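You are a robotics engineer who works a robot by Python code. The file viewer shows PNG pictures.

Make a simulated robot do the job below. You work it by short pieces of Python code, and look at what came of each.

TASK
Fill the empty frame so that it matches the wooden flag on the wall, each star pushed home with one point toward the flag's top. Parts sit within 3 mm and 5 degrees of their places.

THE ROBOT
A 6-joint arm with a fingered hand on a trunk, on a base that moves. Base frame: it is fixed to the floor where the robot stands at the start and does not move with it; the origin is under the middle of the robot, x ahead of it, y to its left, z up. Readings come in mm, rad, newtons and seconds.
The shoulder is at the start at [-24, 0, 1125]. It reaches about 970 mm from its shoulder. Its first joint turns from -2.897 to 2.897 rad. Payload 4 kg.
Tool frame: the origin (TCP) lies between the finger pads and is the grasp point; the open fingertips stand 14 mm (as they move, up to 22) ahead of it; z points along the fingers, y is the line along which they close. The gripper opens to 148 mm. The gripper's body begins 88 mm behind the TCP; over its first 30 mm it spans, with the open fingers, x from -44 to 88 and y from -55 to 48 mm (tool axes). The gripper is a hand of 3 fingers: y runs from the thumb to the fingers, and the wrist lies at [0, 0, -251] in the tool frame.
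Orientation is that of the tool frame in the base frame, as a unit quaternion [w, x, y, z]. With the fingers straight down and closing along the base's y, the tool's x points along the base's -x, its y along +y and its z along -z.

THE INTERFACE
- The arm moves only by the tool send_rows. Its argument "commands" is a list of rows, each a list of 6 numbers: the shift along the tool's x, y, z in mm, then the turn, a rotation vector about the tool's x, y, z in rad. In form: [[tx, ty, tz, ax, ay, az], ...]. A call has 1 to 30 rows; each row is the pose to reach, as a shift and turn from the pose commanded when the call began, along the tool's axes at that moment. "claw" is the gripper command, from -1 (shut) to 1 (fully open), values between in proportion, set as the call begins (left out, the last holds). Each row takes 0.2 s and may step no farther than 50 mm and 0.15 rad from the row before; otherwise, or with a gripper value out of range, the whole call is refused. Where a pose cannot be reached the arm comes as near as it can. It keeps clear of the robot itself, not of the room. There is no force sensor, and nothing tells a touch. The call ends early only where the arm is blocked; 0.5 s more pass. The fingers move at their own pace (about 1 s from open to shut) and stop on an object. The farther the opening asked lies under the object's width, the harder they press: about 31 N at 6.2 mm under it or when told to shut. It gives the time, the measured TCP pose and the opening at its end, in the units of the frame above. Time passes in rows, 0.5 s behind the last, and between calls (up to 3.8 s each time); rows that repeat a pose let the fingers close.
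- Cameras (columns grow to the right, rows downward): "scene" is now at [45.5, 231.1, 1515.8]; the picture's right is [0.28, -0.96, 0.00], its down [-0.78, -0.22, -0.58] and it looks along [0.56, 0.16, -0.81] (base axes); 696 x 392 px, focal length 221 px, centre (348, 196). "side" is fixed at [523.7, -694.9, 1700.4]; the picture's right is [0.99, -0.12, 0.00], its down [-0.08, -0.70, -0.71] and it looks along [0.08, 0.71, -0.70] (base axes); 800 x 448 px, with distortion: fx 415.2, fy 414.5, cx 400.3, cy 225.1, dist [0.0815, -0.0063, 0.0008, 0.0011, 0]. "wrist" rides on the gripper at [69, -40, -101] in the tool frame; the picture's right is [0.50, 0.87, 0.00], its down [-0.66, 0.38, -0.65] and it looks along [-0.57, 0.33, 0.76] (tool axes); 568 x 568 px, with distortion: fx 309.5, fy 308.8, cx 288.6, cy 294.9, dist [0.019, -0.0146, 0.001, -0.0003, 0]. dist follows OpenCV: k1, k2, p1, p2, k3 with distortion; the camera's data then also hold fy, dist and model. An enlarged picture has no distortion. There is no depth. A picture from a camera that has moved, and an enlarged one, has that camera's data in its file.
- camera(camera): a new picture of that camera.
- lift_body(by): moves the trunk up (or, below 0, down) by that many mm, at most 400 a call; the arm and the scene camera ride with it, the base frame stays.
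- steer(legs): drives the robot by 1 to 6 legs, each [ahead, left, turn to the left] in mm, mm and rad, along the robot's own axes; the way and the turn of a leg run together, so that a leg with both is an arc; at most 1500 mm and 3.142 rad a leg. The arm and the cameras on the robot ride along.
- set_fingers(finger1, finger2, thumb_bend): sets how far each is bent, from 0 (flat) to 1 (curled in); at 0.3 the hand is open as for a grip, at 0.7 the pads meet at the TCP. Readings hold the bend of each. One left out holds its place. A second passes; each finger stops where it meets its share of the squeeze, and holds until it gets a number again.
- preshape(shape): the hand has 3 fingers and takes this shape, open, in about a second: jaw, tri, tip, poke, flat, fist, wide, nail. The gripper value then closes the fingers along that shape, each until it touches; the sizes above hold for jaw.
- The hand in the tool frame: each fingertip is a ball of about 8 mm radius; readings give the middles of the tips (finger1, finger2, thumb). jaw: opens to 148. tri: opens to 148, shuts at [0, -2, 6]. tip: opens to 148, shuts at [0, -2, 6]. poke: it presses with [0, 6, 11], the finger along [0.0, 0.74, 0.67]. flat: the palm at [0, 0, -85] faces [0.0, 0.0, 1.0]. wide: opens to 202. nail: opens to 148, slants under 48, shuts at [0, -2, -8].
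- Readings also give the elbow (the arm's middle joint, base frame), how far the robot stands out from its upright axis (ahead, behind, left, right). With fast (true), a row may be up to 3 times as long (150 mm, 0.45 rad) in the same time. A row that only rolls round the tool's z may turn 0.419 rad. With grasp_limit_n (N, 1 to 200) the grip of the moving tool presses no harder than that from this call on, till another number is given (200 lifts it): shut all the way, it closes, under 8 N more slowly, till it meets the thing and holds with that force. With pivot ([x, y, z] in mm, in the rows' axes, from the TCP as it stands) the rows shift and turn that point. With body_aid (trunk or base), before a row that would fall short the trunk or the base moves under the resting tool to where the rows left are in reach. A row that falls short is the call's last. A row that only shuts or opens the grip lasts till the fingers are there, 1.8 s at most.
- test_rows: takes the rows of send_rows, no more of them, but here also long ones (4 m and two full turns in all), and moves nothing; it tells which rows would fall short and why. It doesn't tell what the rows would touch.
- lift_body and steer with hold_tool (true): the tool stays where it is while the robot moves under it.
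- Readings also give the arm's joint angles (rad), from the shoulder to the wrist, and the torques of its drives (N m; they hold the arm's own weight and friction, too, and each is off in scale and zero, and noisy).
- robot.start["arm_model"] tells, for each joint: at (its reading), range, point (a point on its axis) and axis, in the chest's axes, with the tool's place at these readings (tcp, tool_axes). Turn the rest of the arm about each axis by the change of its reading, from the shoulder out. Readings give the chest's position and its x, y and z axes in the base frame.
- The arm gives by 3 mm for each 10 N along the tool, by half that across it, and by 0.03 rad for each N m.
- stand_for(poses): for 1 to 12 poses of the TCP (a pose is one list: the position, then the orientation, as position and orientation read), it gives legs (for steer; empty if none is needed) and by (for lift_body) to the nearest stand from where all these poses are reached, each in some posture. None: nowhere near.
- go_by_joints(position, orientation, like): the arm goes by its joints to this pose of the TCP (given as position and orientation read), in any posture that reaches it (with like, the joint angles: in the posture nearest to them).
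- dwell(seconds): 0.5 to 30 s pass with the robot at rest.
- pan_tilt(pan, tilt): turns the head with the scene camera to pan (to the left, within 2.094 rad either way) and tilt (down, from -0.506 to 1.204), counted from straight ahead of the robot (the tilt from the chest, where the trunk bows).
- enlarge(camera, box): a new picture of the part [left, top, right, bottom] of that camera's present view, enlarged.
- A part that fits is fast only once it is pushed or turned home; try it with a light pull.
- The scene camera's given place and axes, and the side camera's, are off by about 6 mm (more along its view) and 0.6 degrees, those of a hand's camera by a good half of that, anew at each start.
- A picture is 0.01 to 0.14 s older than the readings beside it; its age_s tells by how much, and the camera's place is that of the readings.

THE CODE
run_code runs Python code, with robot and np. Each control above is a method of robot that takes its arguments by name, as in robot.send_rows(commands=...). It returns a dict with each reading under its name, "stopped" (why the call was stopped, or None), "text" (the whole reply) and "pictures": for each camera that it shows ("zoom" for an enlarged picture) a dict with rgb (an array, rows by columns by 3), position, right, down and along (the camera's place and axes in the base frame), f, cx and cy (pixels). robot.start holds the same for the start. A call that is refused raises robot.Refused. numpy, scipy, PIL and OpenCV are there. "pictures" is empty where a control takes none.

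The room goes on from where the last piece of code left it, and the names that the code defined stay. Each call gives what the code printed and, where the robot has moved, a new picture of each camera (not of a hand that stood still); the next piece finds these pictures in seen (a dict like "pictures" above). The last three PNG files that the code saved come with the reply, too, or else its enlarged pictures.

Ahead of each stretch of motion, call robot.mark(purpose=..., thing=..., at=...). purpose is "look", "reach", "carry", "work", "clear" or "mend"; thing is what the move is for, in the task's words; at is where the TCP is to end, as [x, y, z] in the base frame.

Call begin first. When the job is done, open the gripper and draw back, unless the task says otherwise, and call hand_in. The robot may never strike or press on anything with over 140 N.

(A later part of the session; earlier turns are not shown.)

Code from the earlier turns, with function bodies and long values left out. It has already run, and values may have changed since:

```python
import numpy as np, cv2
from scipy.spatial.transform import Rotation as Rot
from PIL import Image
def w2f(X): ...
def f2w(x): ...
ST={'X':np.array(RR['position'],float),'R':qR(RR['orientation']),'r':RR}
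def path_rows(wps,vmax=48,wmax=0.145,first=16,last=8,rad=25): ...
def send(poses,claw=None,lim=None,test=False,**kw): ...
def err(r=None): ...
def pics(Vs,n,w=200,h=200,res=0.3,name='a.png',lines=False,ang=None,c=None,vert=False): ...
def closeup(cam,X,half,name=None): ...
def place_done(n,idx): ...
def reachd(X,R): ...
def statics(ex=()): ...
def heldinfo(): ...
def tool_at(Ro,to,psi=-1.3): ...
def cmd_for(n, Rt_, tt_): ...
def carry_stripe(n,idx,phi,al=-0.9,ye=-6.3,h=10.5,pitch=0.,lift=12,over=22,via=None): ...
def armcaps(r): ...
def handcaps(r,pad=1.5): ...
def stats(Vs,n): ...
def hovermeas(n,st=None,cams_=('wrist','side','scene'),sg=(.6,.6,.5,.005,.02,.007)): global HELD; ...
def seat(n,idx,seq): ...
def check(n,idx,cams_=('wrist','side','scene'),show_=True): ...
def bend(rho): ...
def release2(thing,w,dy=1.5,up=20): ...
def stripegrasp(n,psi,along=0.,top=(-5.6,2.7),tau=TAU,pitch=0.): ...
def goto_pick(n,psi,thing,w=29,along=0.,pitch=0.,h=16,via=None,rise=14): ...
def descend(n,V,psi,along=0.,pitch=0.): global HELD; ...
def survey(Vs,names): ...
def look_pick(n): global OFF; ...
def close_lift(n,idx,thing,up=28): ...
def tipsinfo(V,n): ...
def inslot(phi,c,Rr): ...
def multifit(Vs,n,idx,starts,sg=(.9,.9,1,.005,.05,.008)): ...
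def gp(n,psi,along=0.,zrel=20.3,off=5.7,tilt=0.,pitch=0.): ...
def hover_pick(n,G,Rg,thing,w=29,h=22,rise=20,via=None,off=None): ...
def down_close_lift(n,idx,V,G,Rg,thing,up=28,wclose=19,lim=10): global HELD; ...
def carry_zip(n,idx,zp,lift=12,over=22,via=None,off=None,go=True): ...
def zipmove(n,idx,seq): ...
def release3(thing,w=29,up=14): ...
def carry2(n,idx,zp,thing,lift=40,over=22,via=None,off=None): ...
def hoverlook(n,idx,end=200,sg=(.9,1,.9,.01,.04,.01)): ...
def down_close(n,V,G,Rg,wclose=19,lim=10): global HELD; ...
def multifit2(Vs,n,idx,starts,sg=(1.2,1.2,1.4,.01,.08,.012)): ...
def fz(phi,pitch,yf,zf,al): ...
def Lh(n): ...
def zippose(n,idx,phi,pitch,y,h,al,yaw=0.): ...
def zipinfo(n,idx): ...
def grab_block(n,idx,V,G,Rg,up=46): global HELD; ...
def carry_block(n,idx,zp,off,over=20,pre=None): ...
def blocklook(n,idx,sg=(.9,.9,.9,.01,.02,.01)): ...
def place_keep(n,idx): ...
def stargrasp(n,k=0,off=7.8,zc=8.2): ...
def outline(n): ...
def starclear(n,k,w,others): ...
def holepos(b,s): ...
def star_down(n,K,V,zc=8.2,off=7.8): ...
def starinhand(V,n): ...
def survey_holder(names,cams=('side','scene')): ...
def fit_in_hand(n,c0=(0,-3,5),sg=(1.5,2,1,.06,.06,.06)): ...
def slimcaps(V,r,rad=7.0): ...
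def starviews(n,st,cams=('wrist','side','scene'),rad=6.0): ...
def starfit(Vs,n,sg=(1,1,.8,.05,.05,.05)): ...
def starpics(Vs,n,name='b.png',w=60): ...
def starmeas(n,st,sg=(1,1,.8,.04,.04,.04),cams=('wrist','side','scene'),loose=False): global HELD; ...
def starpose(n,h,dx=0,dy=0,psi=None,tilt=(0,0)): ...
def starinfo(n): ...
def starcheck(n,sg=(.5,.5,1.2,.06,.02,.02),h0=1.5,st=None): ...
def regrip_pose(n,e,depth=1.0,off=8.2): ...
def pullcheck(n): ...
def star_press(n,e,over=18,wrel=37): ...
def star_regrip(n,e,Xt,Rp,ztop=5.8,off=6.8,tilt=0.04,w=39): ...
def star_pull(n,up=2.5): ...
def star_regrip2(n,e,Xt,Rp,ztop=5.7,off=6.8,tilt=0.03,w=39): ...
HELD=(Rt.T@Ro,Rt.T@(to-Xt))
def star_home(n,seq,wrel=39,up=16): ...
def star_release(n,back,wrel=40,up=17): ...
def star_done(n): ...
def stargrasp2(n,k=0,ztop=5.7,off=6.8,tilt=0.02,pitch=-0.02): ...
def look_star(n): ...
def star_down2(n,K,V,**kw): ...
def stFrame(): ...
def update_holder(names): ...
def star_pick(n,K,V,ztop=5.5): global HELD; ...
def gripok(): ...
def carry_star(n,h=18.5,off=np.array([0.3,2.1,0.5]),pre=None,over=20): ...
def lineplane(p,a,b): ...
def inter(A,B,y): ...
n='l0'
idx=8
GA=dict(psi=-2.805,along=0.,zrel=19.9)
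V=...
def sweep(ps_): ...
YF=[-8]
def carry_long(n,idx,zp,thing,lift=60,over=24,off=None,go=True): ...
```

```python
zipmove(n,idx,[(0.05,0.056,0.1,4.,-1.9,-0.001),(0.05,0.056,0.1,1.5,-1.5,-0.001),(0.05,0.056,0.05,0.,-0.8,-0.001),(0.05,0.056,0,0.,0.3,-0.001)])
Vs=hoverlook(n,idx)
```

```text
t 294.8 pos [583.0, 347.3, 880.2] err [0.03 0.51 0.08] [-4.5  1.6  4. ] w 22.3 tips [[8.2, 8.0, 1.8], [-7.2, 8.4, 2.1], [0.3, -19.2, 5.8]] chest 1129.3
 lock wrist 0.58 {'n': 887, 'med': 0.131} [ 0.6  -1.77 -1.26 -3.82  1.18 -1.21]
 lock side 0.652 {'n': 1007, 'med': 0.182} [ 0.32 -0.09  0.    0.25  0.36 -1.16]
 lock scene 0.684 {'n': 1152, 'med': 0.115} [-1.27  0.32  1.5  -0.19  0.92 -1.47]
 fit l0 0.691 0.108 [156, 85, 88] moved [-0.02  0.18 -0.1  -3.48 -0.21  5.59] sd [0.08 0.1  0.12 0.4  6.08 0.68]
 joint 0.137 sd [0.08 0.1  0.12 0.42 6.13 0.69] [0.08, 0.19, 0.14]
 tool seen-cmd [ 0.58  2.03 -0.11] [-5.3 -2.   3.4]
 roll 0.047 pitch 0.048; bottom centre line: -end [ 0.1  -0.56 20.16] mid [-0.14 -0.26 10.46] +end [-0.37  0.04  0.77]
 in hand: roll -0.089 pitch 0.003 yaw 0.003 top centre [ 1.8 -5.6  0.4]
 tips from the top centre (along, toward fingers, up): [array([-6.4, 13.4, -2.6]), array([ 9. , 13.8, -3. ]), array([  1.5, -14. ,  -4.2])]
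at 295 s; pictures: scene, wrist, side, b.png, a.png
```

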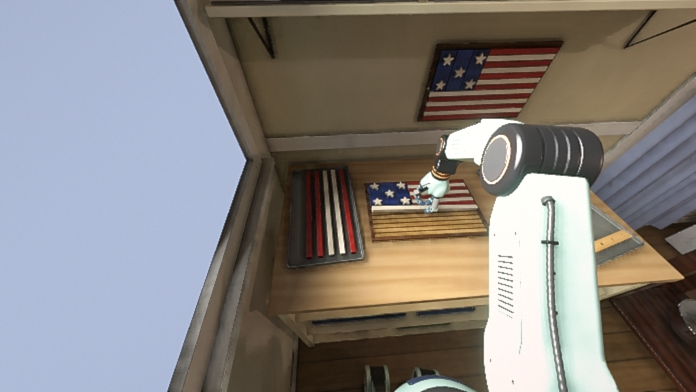

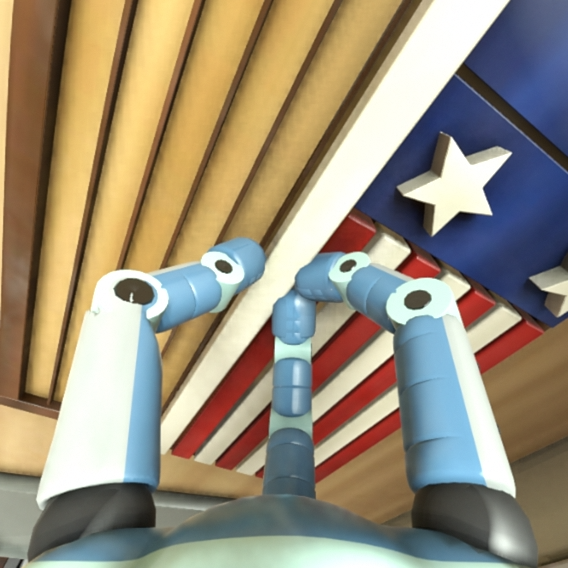

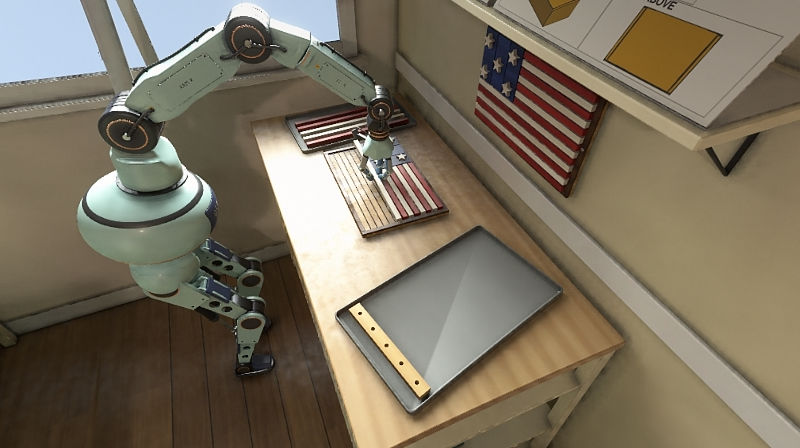

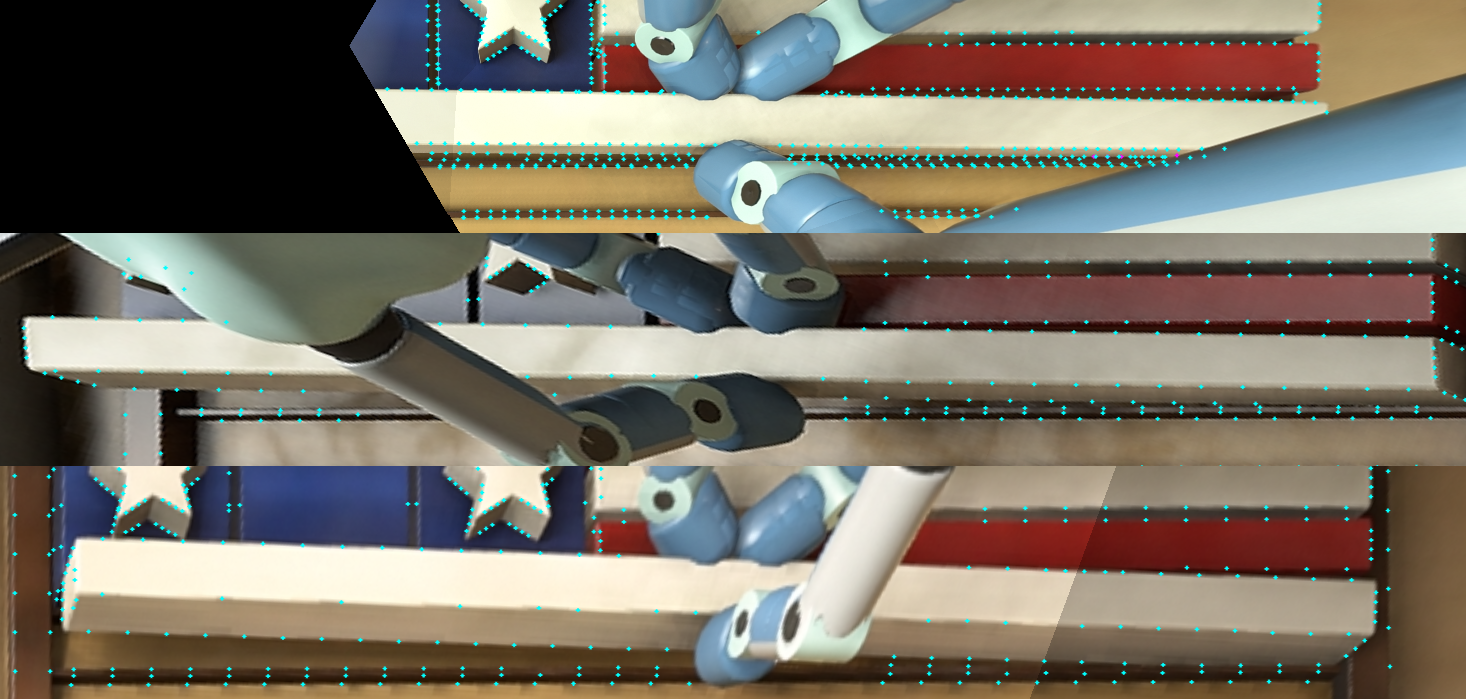

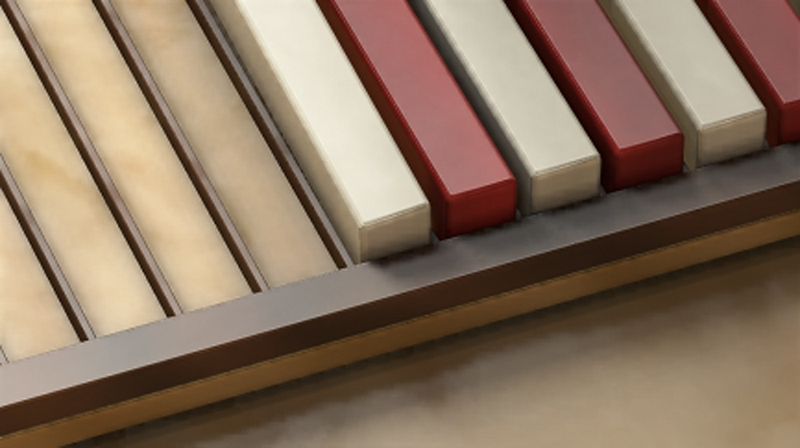

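```python
release3('long white stripe',w=33)
Vs=check(n,idx); closeup('side',f2w([200,(7-idx)*19,12]),16,'a.png'); closeup('side',f2w([-200,(7-idx)*19,12]),16,'c.png');
```

```text
t 296.7 pos [582.7, 345.7, 894.0] err [-0.27 -1.09 -0.12] [-3.3  3.3  2.8] w 33.1 tips [[22.4, 12.0, 5.7], [-24.3, 12.7, 7.8], [0.2, -24.4, 6.3]] chest 1129.3
 lock wrist 0.557 {'n': 916, 'med': 0.14} [ 1.36 -1.59 -2.3  -4.18 -0.4   0.7 ]
 lock side 0.626 {'n': 1014, 'med': 0.181} [ 0.31 -0.09 -0.01  0.26  0.36 -1.08]
 lock scene 0.68 {'n': 1189, 'med': 0.117} [-1.05  0.12  1.16 -0.33  0.57 -1.46]
 fit l0 0.799 0.145 [126, 68, 68] moved [  0.23   0.01  -0.05  -0.79 -12.66   0.89] sd [0.12 0.1  0.1  0.4  9.22 0.61]
 in slot axes: along,across,up [ 0.05  0.23 -0.05] roll,pitch,yaw mrad [12.7 -0.9 -0.8]
at 297 s; pictures: scene, wrist, side, b.png, a.png, c.png
```

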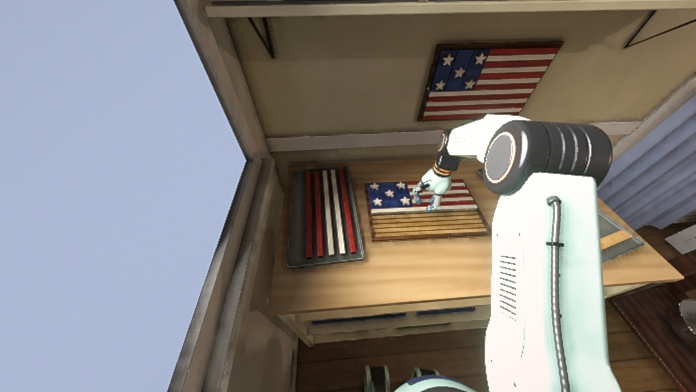

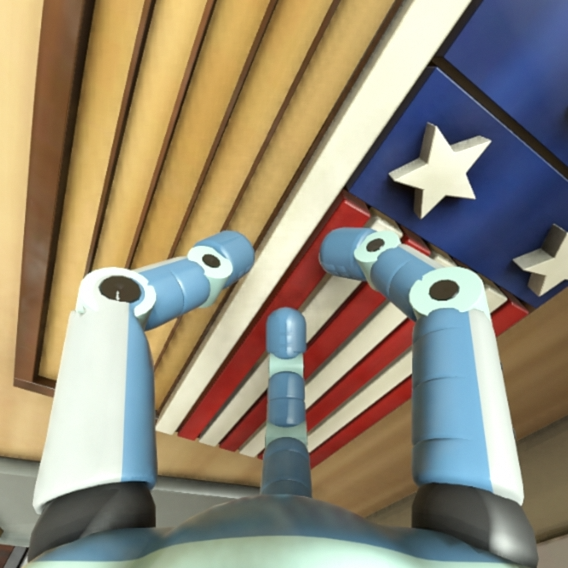

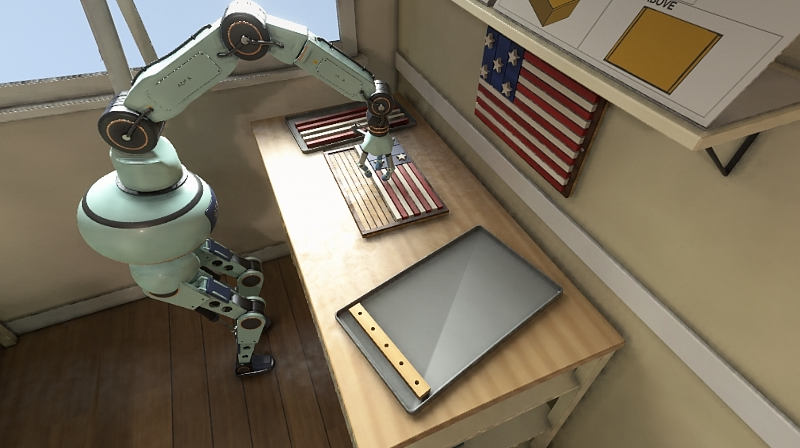

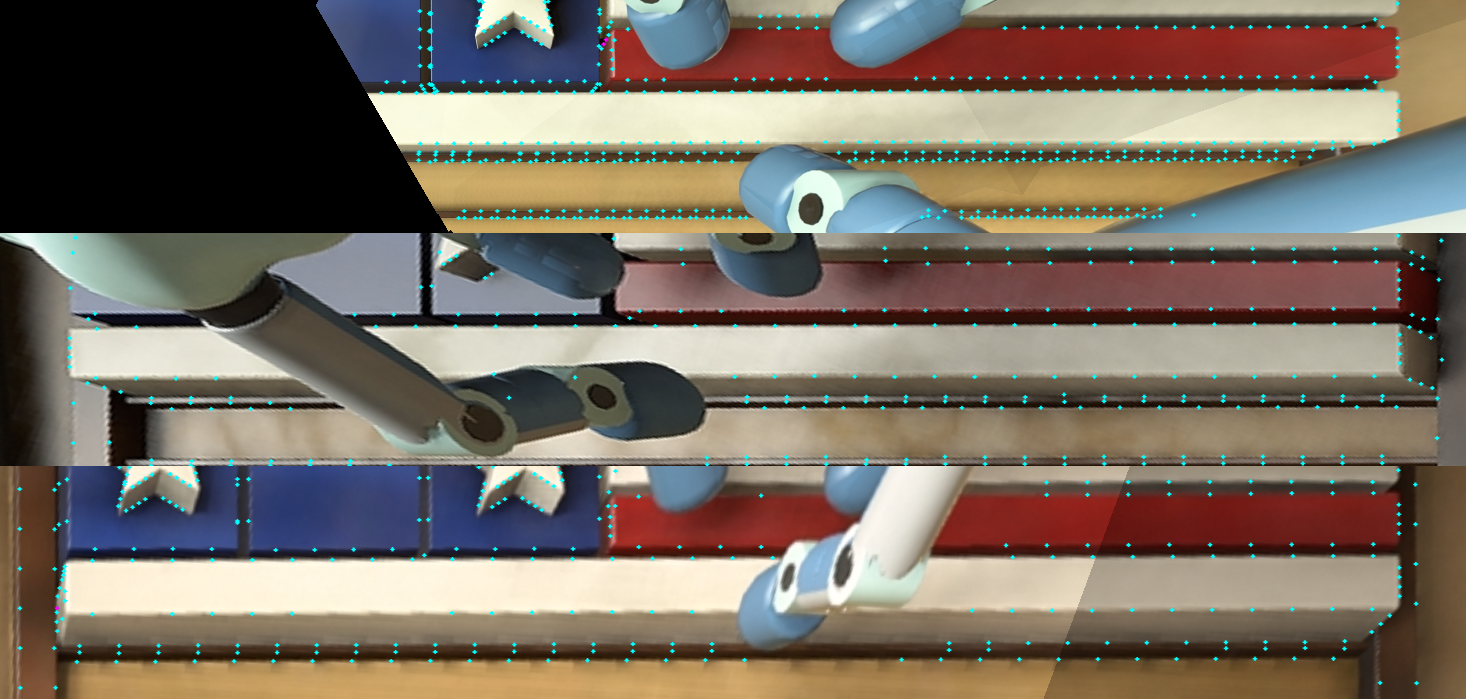

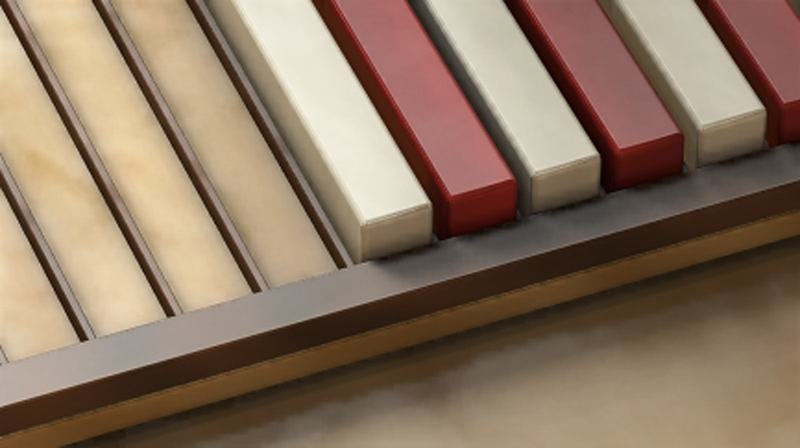

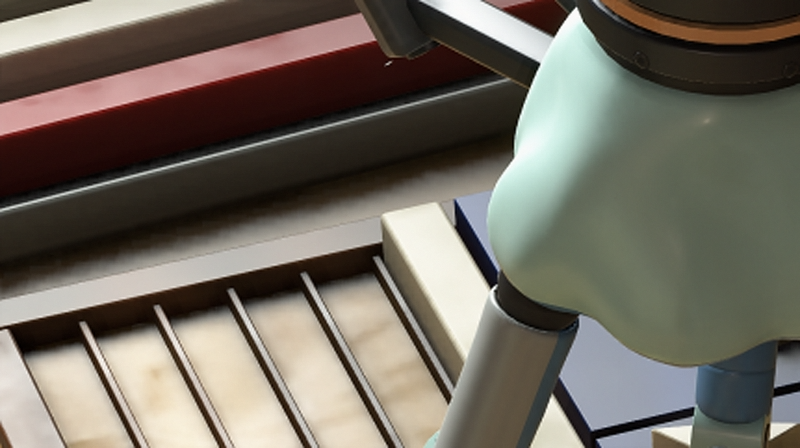

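```python
place_done(n,idx)
def long_pick(n,psi,thing,off,zrel=19.7):
    global GA,V
    GA=dict(psi=psi,along=0.,zrel=zrel); G,Rg=gp(n,**GA); print(w2f(G).round(1),round(reachd(G,Rg)))
    if hover_pick(n,G,Rg,thing,w=29,rise=22,h=22,off=np.array(off)):
        V=look_pick(n); pics([V],n,200,440,0.5,'b.png'); return True
n='l5'; idx=9; TH='long red stripe'
long_pick(n,0.337,TH,[0.2,2.6,0])
```

```text
[-298.2   23.2   13. ] 651
16 every row is in reach 649 lowest [892, 900, 900, 899, 899, 899, 899, 898, 898, 898, 897, 897, 896, 887, 878, 873]
t 300.3 pos [539.6, 645.3, 885.5] err [ 0.89 -0.75 -1.01] [-6.3  1.  -3.8] w 29.7 tips [[18.3, 11.2, 6.0], [-18.9, 10.9, 6.6], [0.6, -23.6, 6.3]] chest 1129.3
 lock wrist 0.597 {'n': 340, 'med': 0.09} [ 1.55  0.86  0.61 -0.65 -0.6  -0.28]
 part score 0.44 moved [ 0.01  0.17 -1.47]
 tool seen-cmd [ 1.59  2.42 -0.17] [-7.6  2.1 -2.5]
at 300 s; pictures: scene, wrist, side, b.png
```

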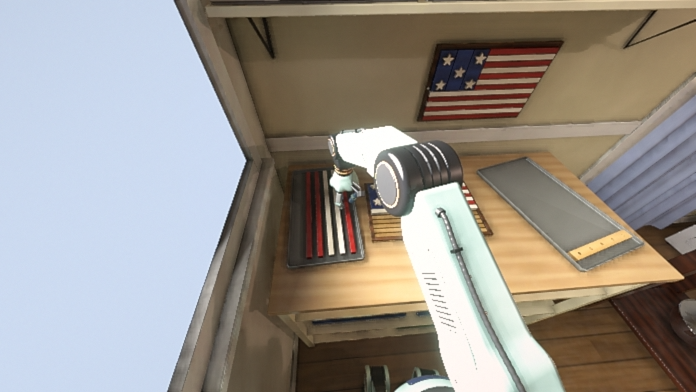

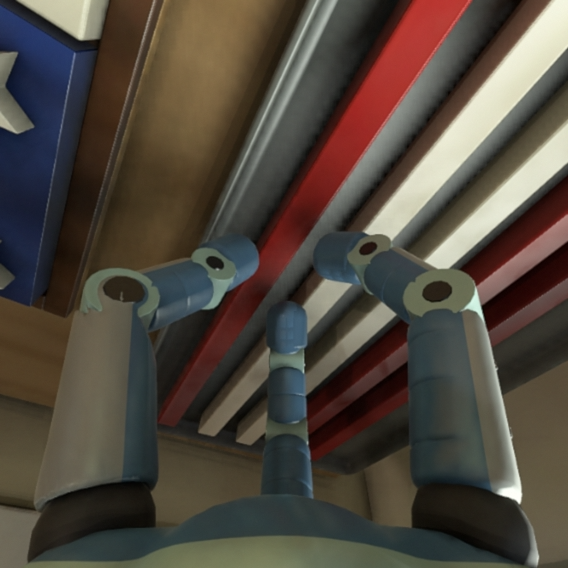

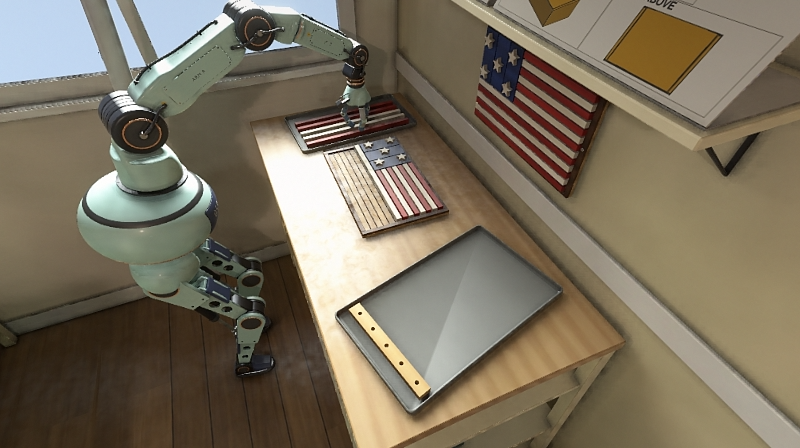

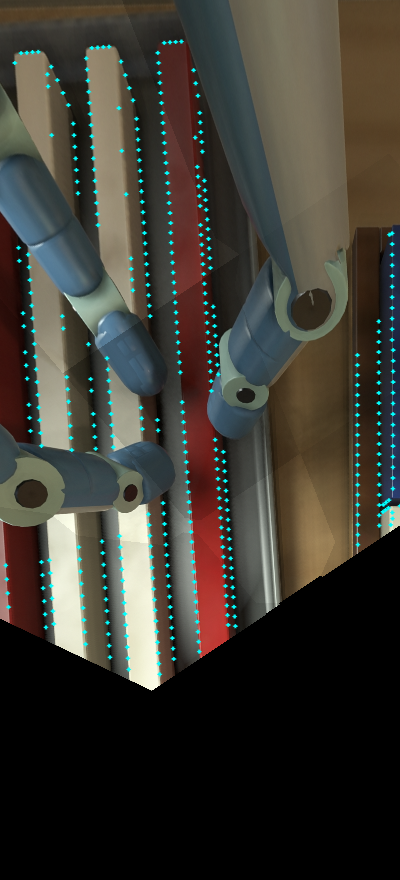

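```python
def long_grip(n):
    global Vs
    ok=down_close(n,V,*gp(n,**GA))
    Vs=hovermeas(n,statics([n]),sg=(1,1.3,1.2,.006,.09,.004)); heldinfo(); tipsinfo(Vs[0],n); pics(Vs,n,120,440,0.55,'b.png'); return ok
print(long_grip(n)); carry_long(n,idx,(0.06,0.055,-1.0,13,-2.5),TH,off=np.array([1,1.4,0]),go=False)
```

```text
t 301.3 pos [538.2, 645.9, 863.7] err [ 0.87 -0.51 -0.97] [-0.3 -0.  -5.8] w 29.7 tips [[18.3, 11.2, 6.0], [-18.9, 10.9, 6.6], [0.6, -23.6, 6.3]] chest 1129.3
t 302.7 pos [538.2, 645.9, 863.7] err [ 0.87 -0.51 -0.97] [ 0.1 -2.  -5.8] w 22.4 tips [[8.9, 8.1, 2.8], [-8.3, 7.2, 1.9], [-0.1, -19.3, 5.5]] chest 1129.3
 in hand: roll -0.060 pitch -0.000 yaw 0.000 top centre [ 0.3 -5.8  0.2]
 gap 27.0
 lock wrist 0.547 {'n': 340, 'med': 0.042} [ 1.44  0.92  0.32 -0.42  0.89 -0.56]
 lock side 0.684 {'n': 1546, 'med': 0.173} [ 0.29 -0.27  0.12  0.23  0.34 -1.41]
 lock scene 0.603 {'n': 783, 'med': 0.213} [-0.66  0.62  1.05  0.23  0.05 -1.43]
 fit l5 0.482 0.092 [163, 103, 64] moved [-0.25  0.14  0.13  2.79 14.31  1.17] sd [0.1  0.11 0.14 0.56 7.86 0.89]
 joint 0.162 sd [0.1  0.12 0.15 0.6  7.88 0.93] [0.05, 0.18, 0.1]
 tool seen-cmd [1.57 2.84 0.  ] [-0.3 -3.6 -2.9]
 in hand: roll -0.074 pitch -0.001 yaw -0.003 top centre [ 0.4 -5.8  0.1]
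 tips from the top centre (along, toward fingers, up): [array([-8.4, 13.7, -3.7]), array([ 8.8, 12.9, -2.7]), array([  0.5, -13.8,  -4.3])]
True
21 every row is in reach 582
 clear [-15, -6, 10, 32, 42, 24, 23, 22, 20, 19, 19, 19, 19, 20, 21, 20, 19, 19, 19, 10, 5] leftmost -314
at 303 s; pictures: scene, wrist, side, b.png
```

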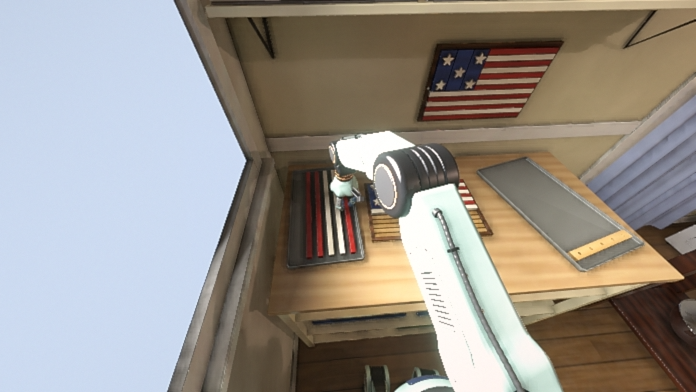

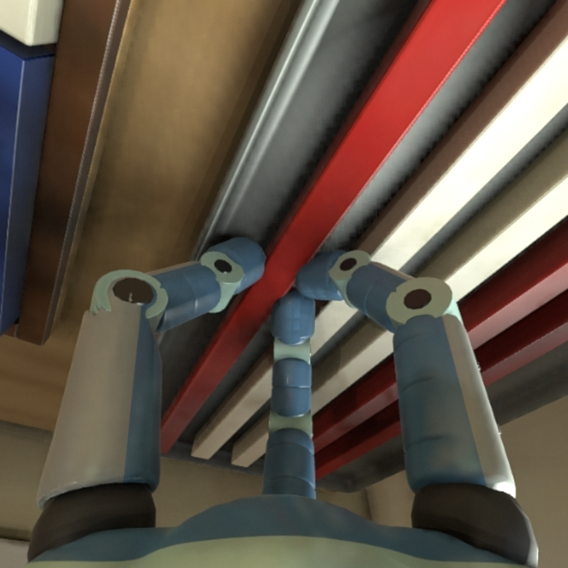

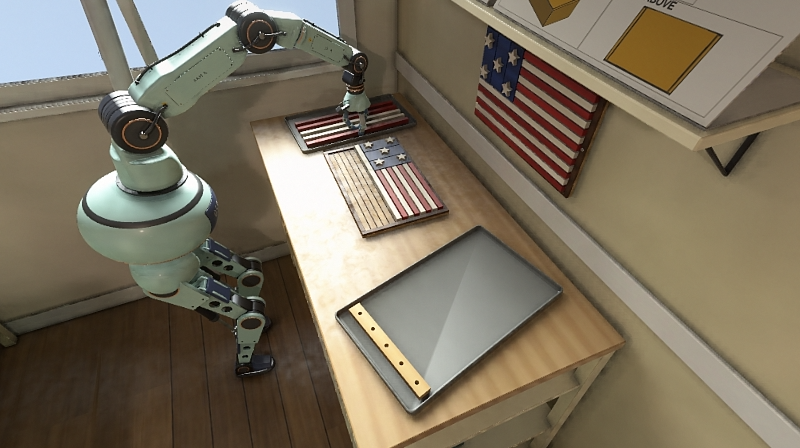

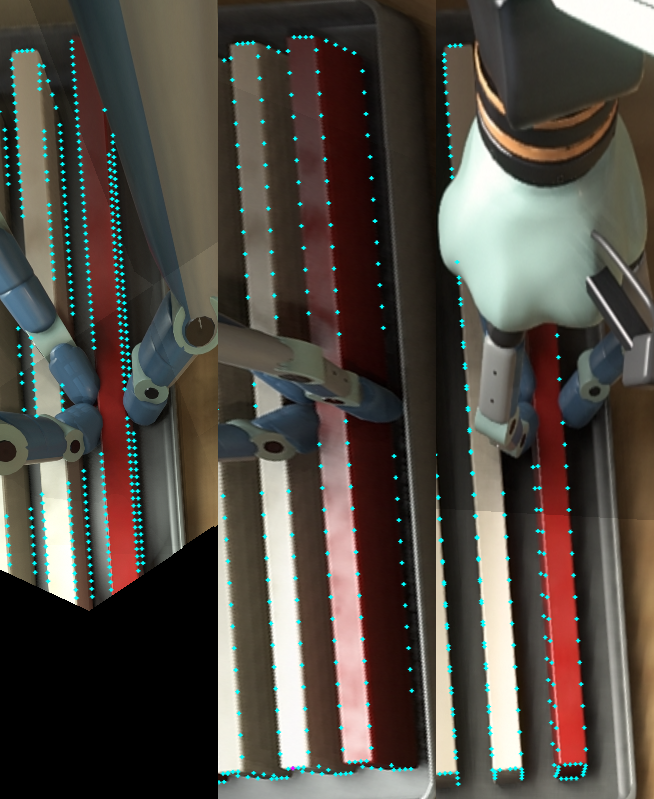

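```python
if carry_long(n,idx,(0.06,0.055,-0.8,10.5,-2.5),TH,off=np.array([1,1.4,0]),lift=62,over=26):
    Vs=hoverlook(n,idx,sg=(1.2,1.2,1.2,.008,.04,.012))
```

```text
21 every row is in reach 582
 clear [-15, -6, 10, 32, 44, 26, 24, 23, 21, 19, 19, 20, 20, 21, 21, 20, 19, 19, 17, 7, 3] leftmost -314
t 307.2 pos [562.7, 346.1, 890.8] err [-0.13  0.77 -0.18] [-2.   2.1  0.1] w 22.5 tips [[8.0, 7.6, 2.1], [-7.1, 7.7, 2.3], [-0.1, -19.3, 5.5]] chest 1129.3
 lock wrist 0.558 {'n': 789, 'med': 0.128} [-0.34 -1.89 -1.89 -2.99 -1.15 -0.19]
 lock side 0.663 {'n': 999, 'med': 0.181} [ 0.32 -0.12  0.04  0.26  0.33 -1.1 ]
 lock scene 0.672 {'n': 1144, 'med': 0.131} [-1.04  0.47  1.58  0.04  0.7  -1.39]
 fit l5 0.543 0.126 [167, 95, 96] moved [ 0.29  0.15 -0.01 -0.46 12.13  7.39] sd [0.09 0.1  0.11 0.44 6.77 0.62]
 joint 0.147 sd [0.09 0.1  0.12 0.46 6.8  0.64] [0.06, 0.3, 0.19]
 tool seen-cmd [ 0.79  1.6  -0.07] [-5.1 -0.7  1.5]
 roll 0.071 pitch 0.057; bottom centre line: -end [-2.04 -0.97 32.85] mid [-2.37 -0.64 21.39] +end [-2.7  -0.31  9.92]
 in hand: roll -0.087 pitch -0.009 yaw -0.003 top centre [ 0.3 -5.7  0.2]
 tips from the top centre (along, toward fingers, up): [array([-7.6, 13.2, -3.1]), array([ 7.5, 13.2, -3.2]), array([  0.4, -14. ,  -4.1])]
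at 307 s; pictures: scene, wrist, side, b.png, a.png
```

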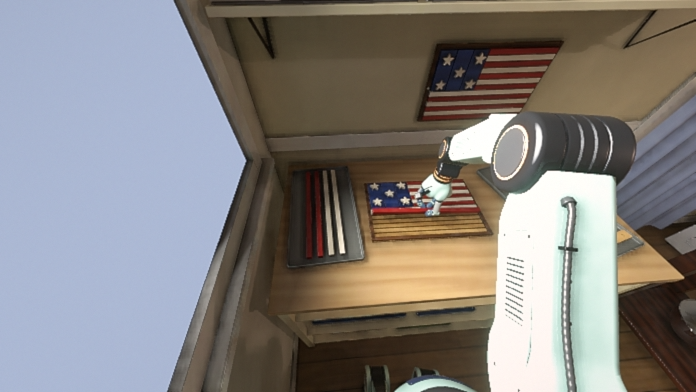

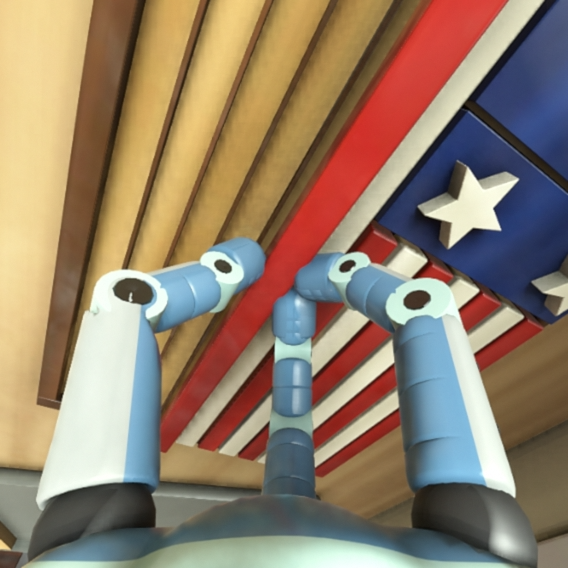

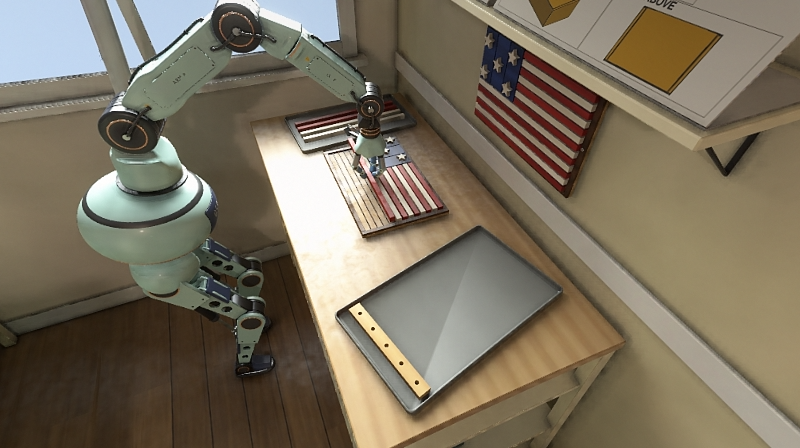

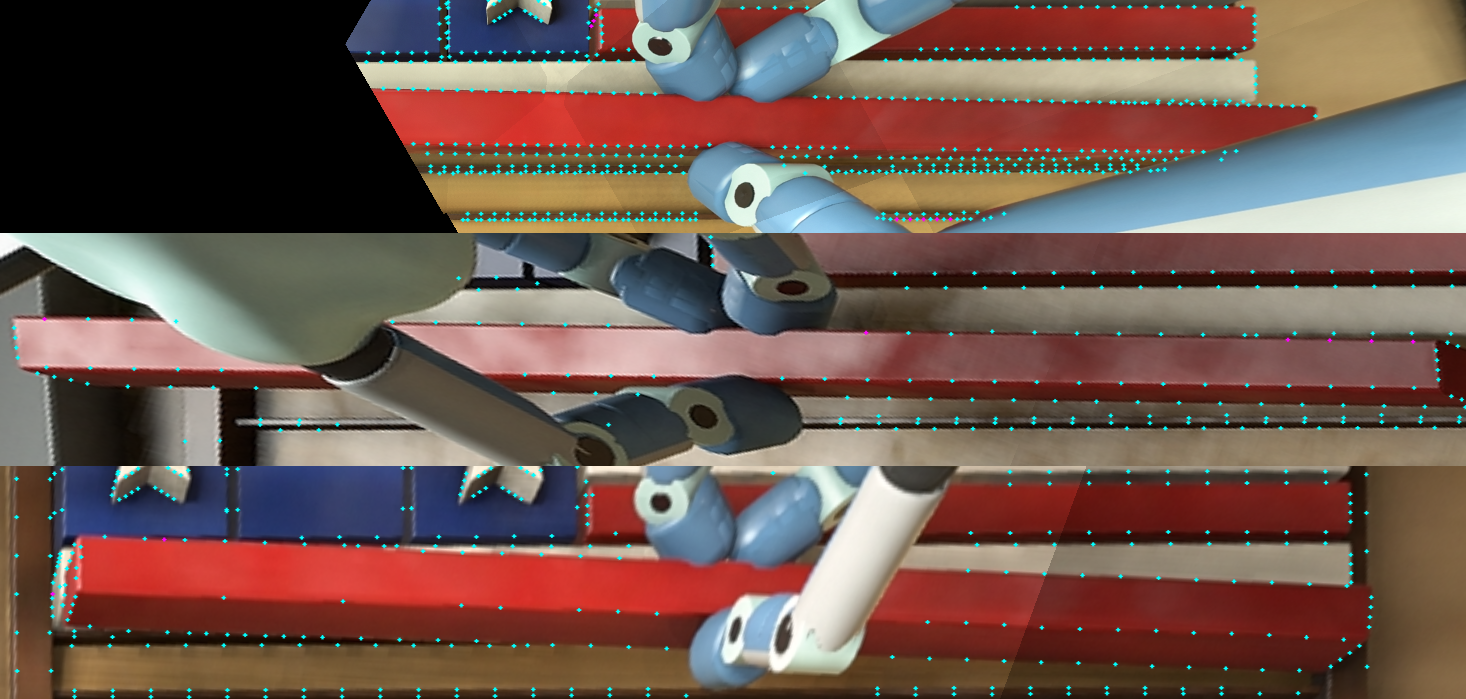

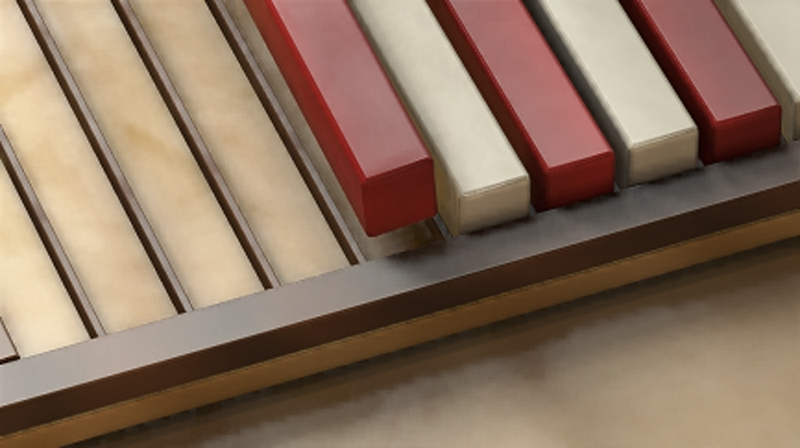

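```python
def long_seat(n,idx,p=0.056):
    global Vs
    zipmove(n,idx,[(0.055,p,0,7,-2.2),(0.05,p,0.05,4.,-1.9),(0.05,p,0.05,1.5,-1.4),(0.05,p,0.,0.1,-0.7),(0.05,p,0,0.1,0.3)])
    Vs=hoverlook(n,idx)
long_seat(n,idx)
```

```text
t 308.3 pos [565.0, 343.5, 880.4] err [ 0.39  0.75 -0.42] [ 1.9 -5.8  2.1] w 22.5 tips [[8.0, 7.6, 2.1], [-7.1, 7.7, 2.3], [-0.1, -19.3, 5.5]] chest 1129.3
 lock wrist 0.568 {'n': 815, 'med': 0.127} [-0.28 -2.   -1.69 -2.92  0.28 -0.69]
 lock side 0.667 {'n': 995, 'med': 0.184} [ 0.35 -0.14  0.05  0.26  0.3  -1.09]
 lock scene 0.688 {'n': 1141, 'med': 0.131} [-1.07  0.36  1.53 -0.09  0.65 -1.41]
 fit l5 0.515 0.126 [169, 68, 95] moved [ 0.08  0.14  0.03 -3.81 13.38 -2.38] sd [0.1  0.11 0.15 0.48 7.36 0.87]
 joint 0.143 sd [0.1  0.11 0.12 0.47 7.32 0.72] [0.1, 0.22, 0.18]
 tool seen-cmd [1.14 2.18 0.37] [-1.2 -6.6  2.1]
 roll 0.069 pitch 0.056; bottom centre line: -end [ 0.33  1.24 22.84] mid [ 0.01  0.78 11.6 ] +end [-0.3   0.32  0.36]
 in hand: roll -0.099 pitch -0.007 yaw -0.000 top centre [ 0.5 -5.8  0.3]
 tips from the top centre (along, toward fingers, up): [array([-7.5, 13.2, -3.1]), array([ 7.6, 13.2, -3.2]), array([  0.6, -13.9,  -3.8])]
at 308 s; pictures: scene, wrist, side, b.png, a.png
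```

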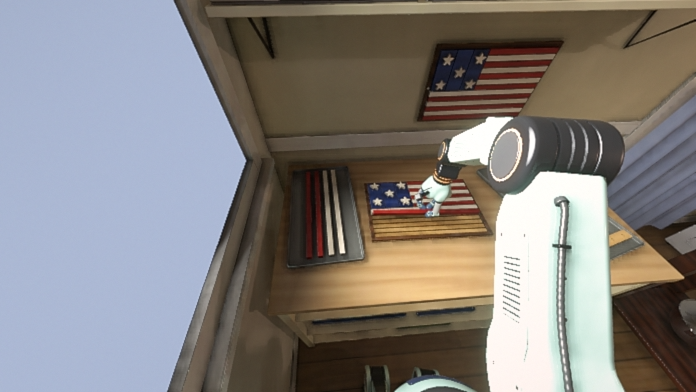

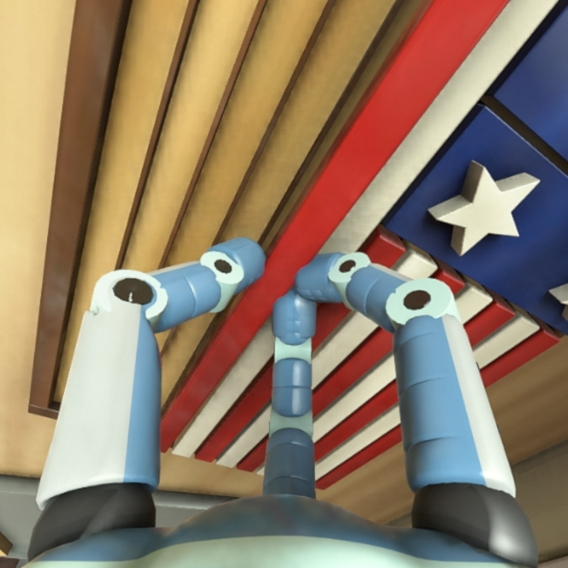

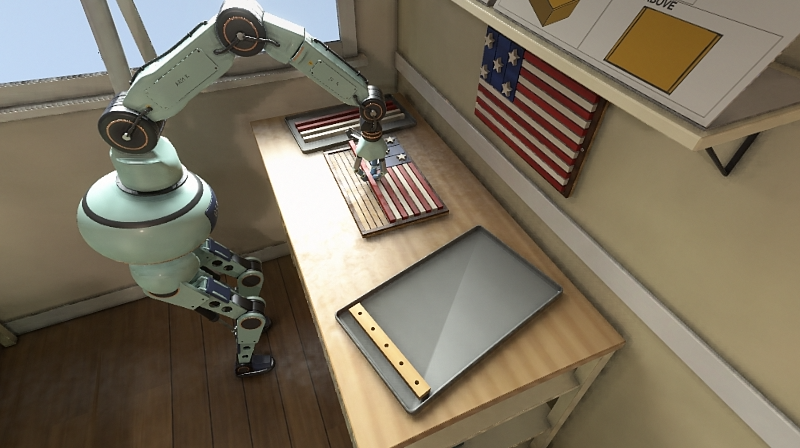

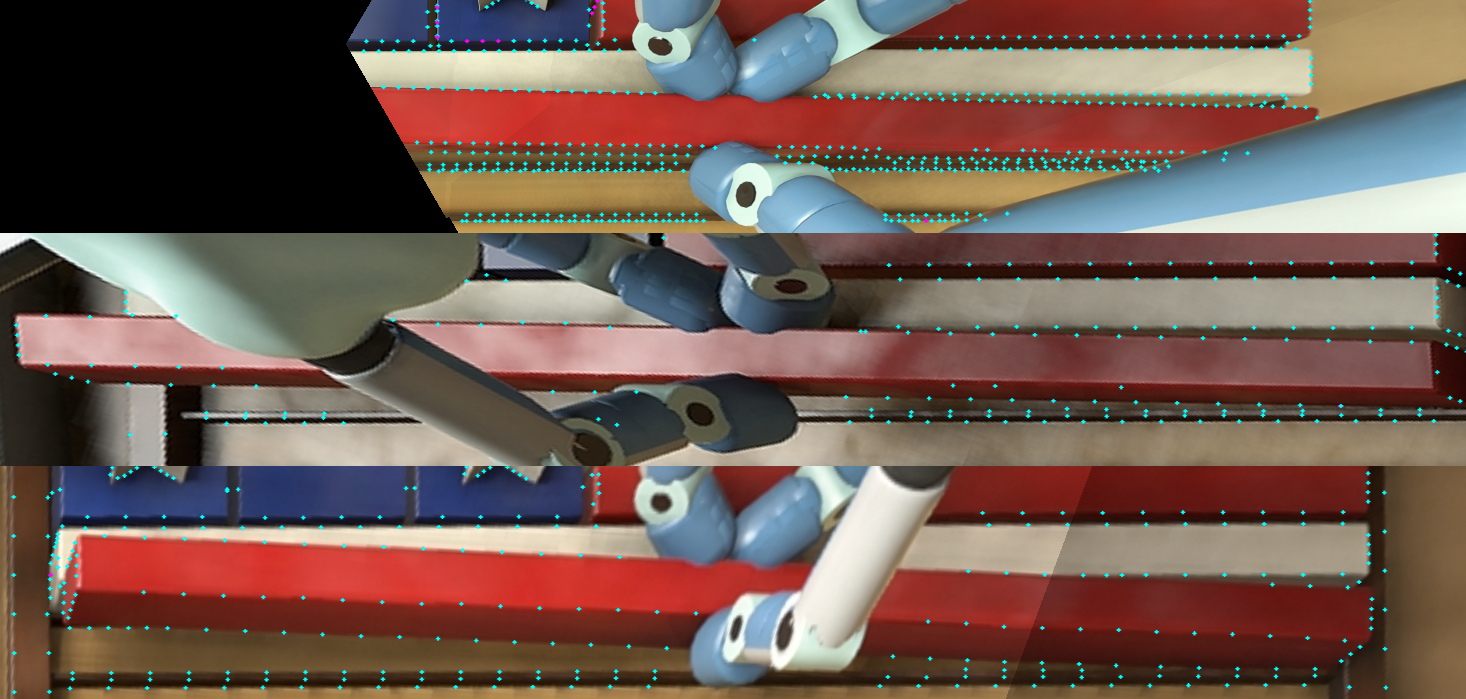

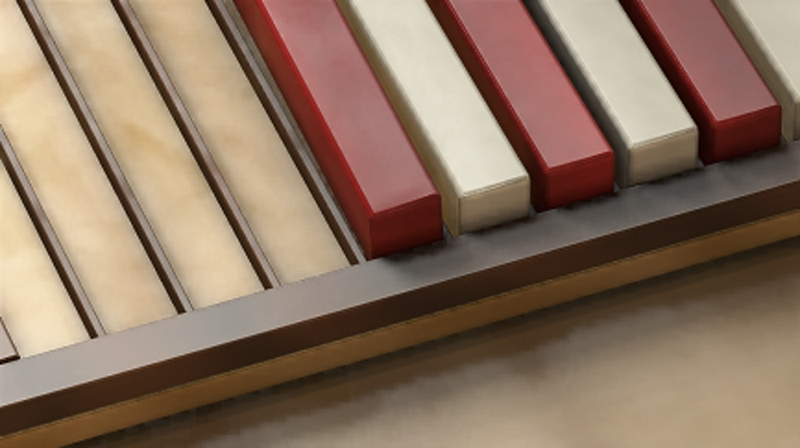

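```python
def long_rel(n,idx,thing):
    global Vs
    release3(thing,w=33)
    Vs=check(n,idx); closeup('side',f2w([200,(7-idx)*19,12]),16,'a.png'); closeup('side',f2w([-200,(7-idx)*19,12]),16,'c.png')
    Image.fromarray(np.hstack([np.array(Image.open(f).convert('RGB')) for f in ('c.png','a.png')])).save('a.png'); import os; os.remove('c.png')
long_rel(n,idx,TH)
```

```text
t 310.2 pos [565.4, 342.4, 894.3] err [ 0.79 -0.35 -0.52] [-0.4  1.1  1.1] w 34.4 tips [[21.2, 11.6, 5.6], [-22.5, 13.2, 7.0], [0.0, -25.5, 5.5]] chest 1129.3
 lock wrist 0.592 {'n': 868, 'med': 0.129} [ 1.38 -2.03 -0.81 -2.91  1.58 -0.61]
 lock side 0.665 {'n': 1022, 'med': 0.184} [ 0.35 -0.13  0.04  0.25  0.31 -1.14]
 lock scene 0.685 {'n': 1177, 'med': 0.149} [-1.1   0.6   1.55  0.16  0.68 -1.4 ]
 fit l5 0.61 0.136 [110, 66, 73] moved [-0.31  0.1  -0.31 -0.57 -3.72 -0.42] sd [ 0.21  0.15  0.11  0.47 14.24  0.71]
 in slot axes: along,across,up [-0.18 -0.27 -0.31] roll,pitch,yaw mrad [-3.7 -0.4 -0.6]
at 310 s; pictures: scene, wrist, side, b.png, a.png
```

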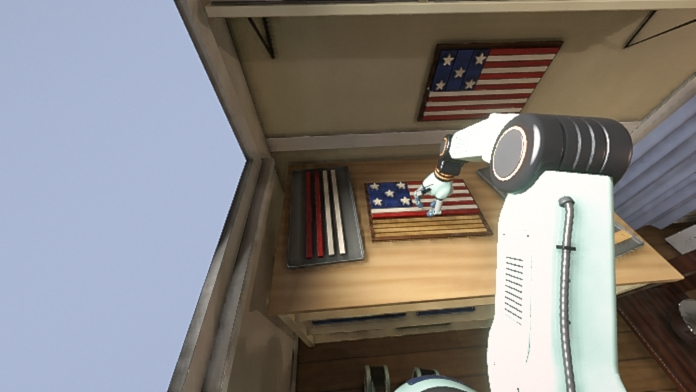

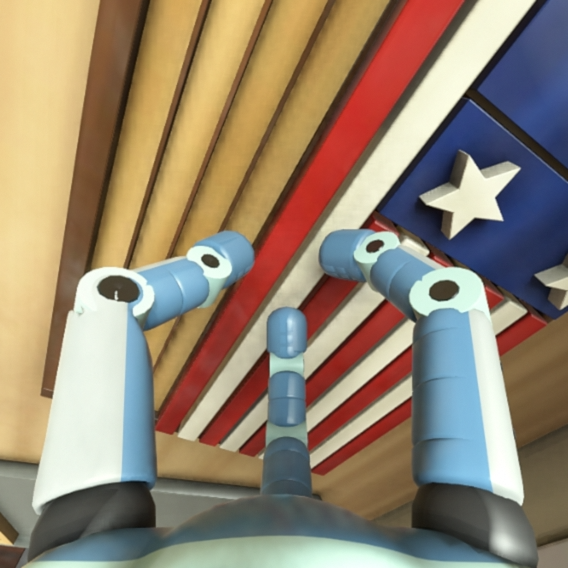

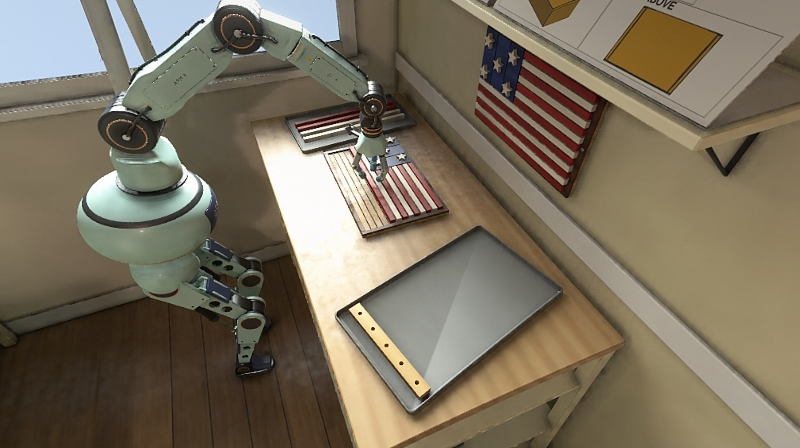

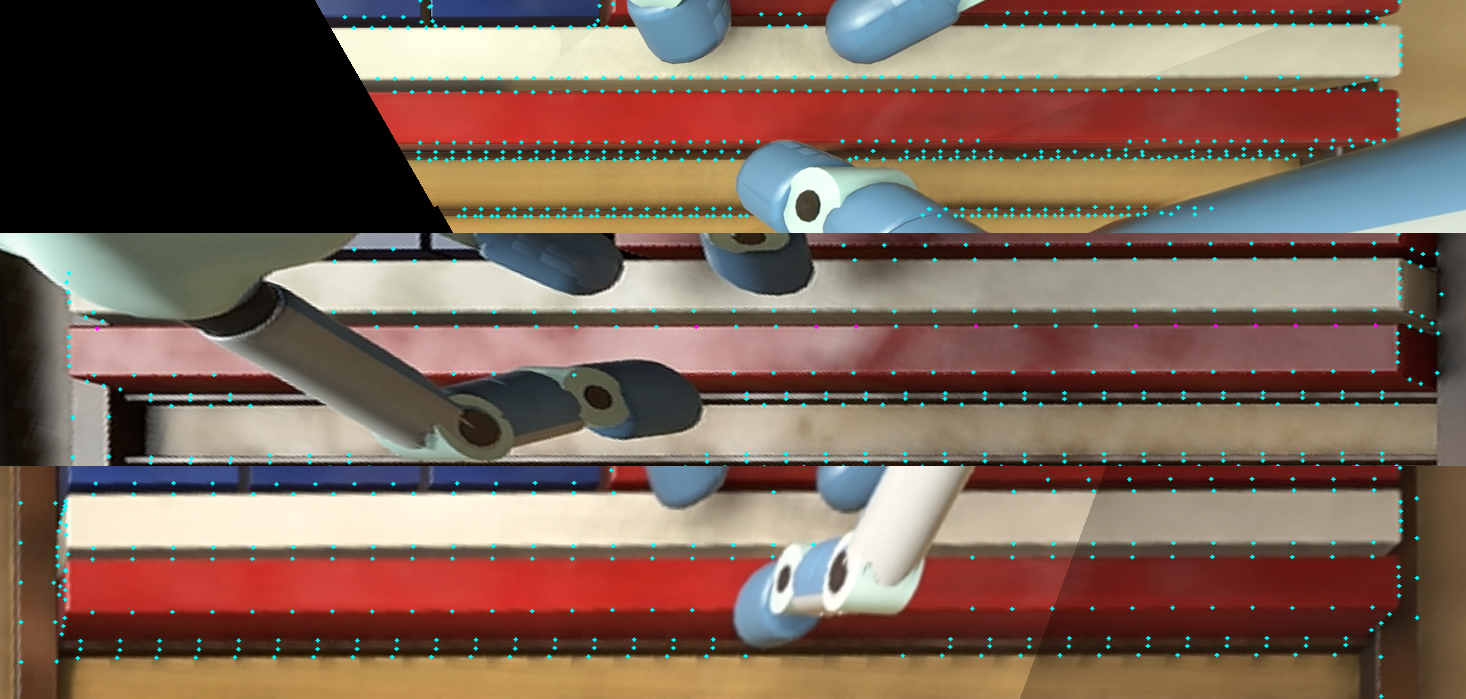

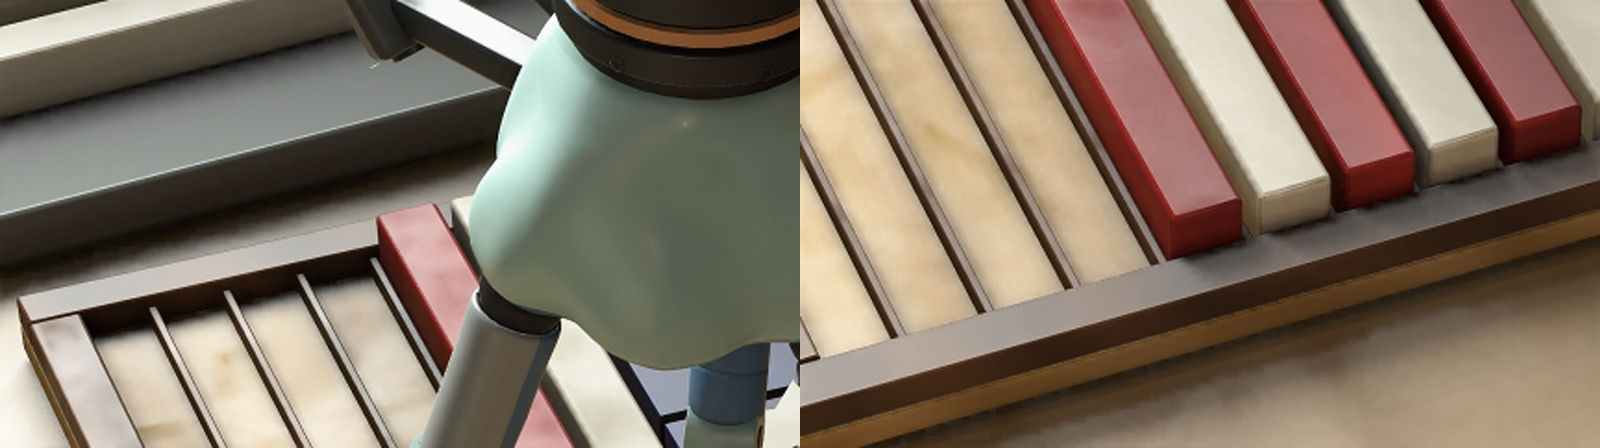

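```python
place_done(n,idx)
n='l4'; idx=10; TH='long white stripe'
long_pick(n,0.337,TH,[1.0,2.8,0])
```

```text
[-334.4   20.9   13. ] 660
16 every row is in reach 657 lowest [893, 901, 901, 900, 900, 899, 899, 899, 898, 898, 897, 897, 896, 887, 878, 873]
t 313.8 pos [526.8, 680.1, 886.3] err [ 0.85  0.07 -0.21] [ 1.3  4.3 -0.7] w 28.4 tips [[19.3, 10.5, 6.6], [-17.9, 11.2, 5.6], [0.1, -22.8, 6.0]] chest 1129.3
 lock wrist 0.525 {'n': 218, 'med': 0.075} [ 1.47  1.7  -0.18  0.    1.43 -0.54]
 part score 0.682 moved [-0.34 -0.54 -0.48]
 tool seen-cmd [ 2.06  3.55 -0.73] [ 1.5  4.1 -1. ]
at 314 s; pictures: scene, wrist, side, b.png
```

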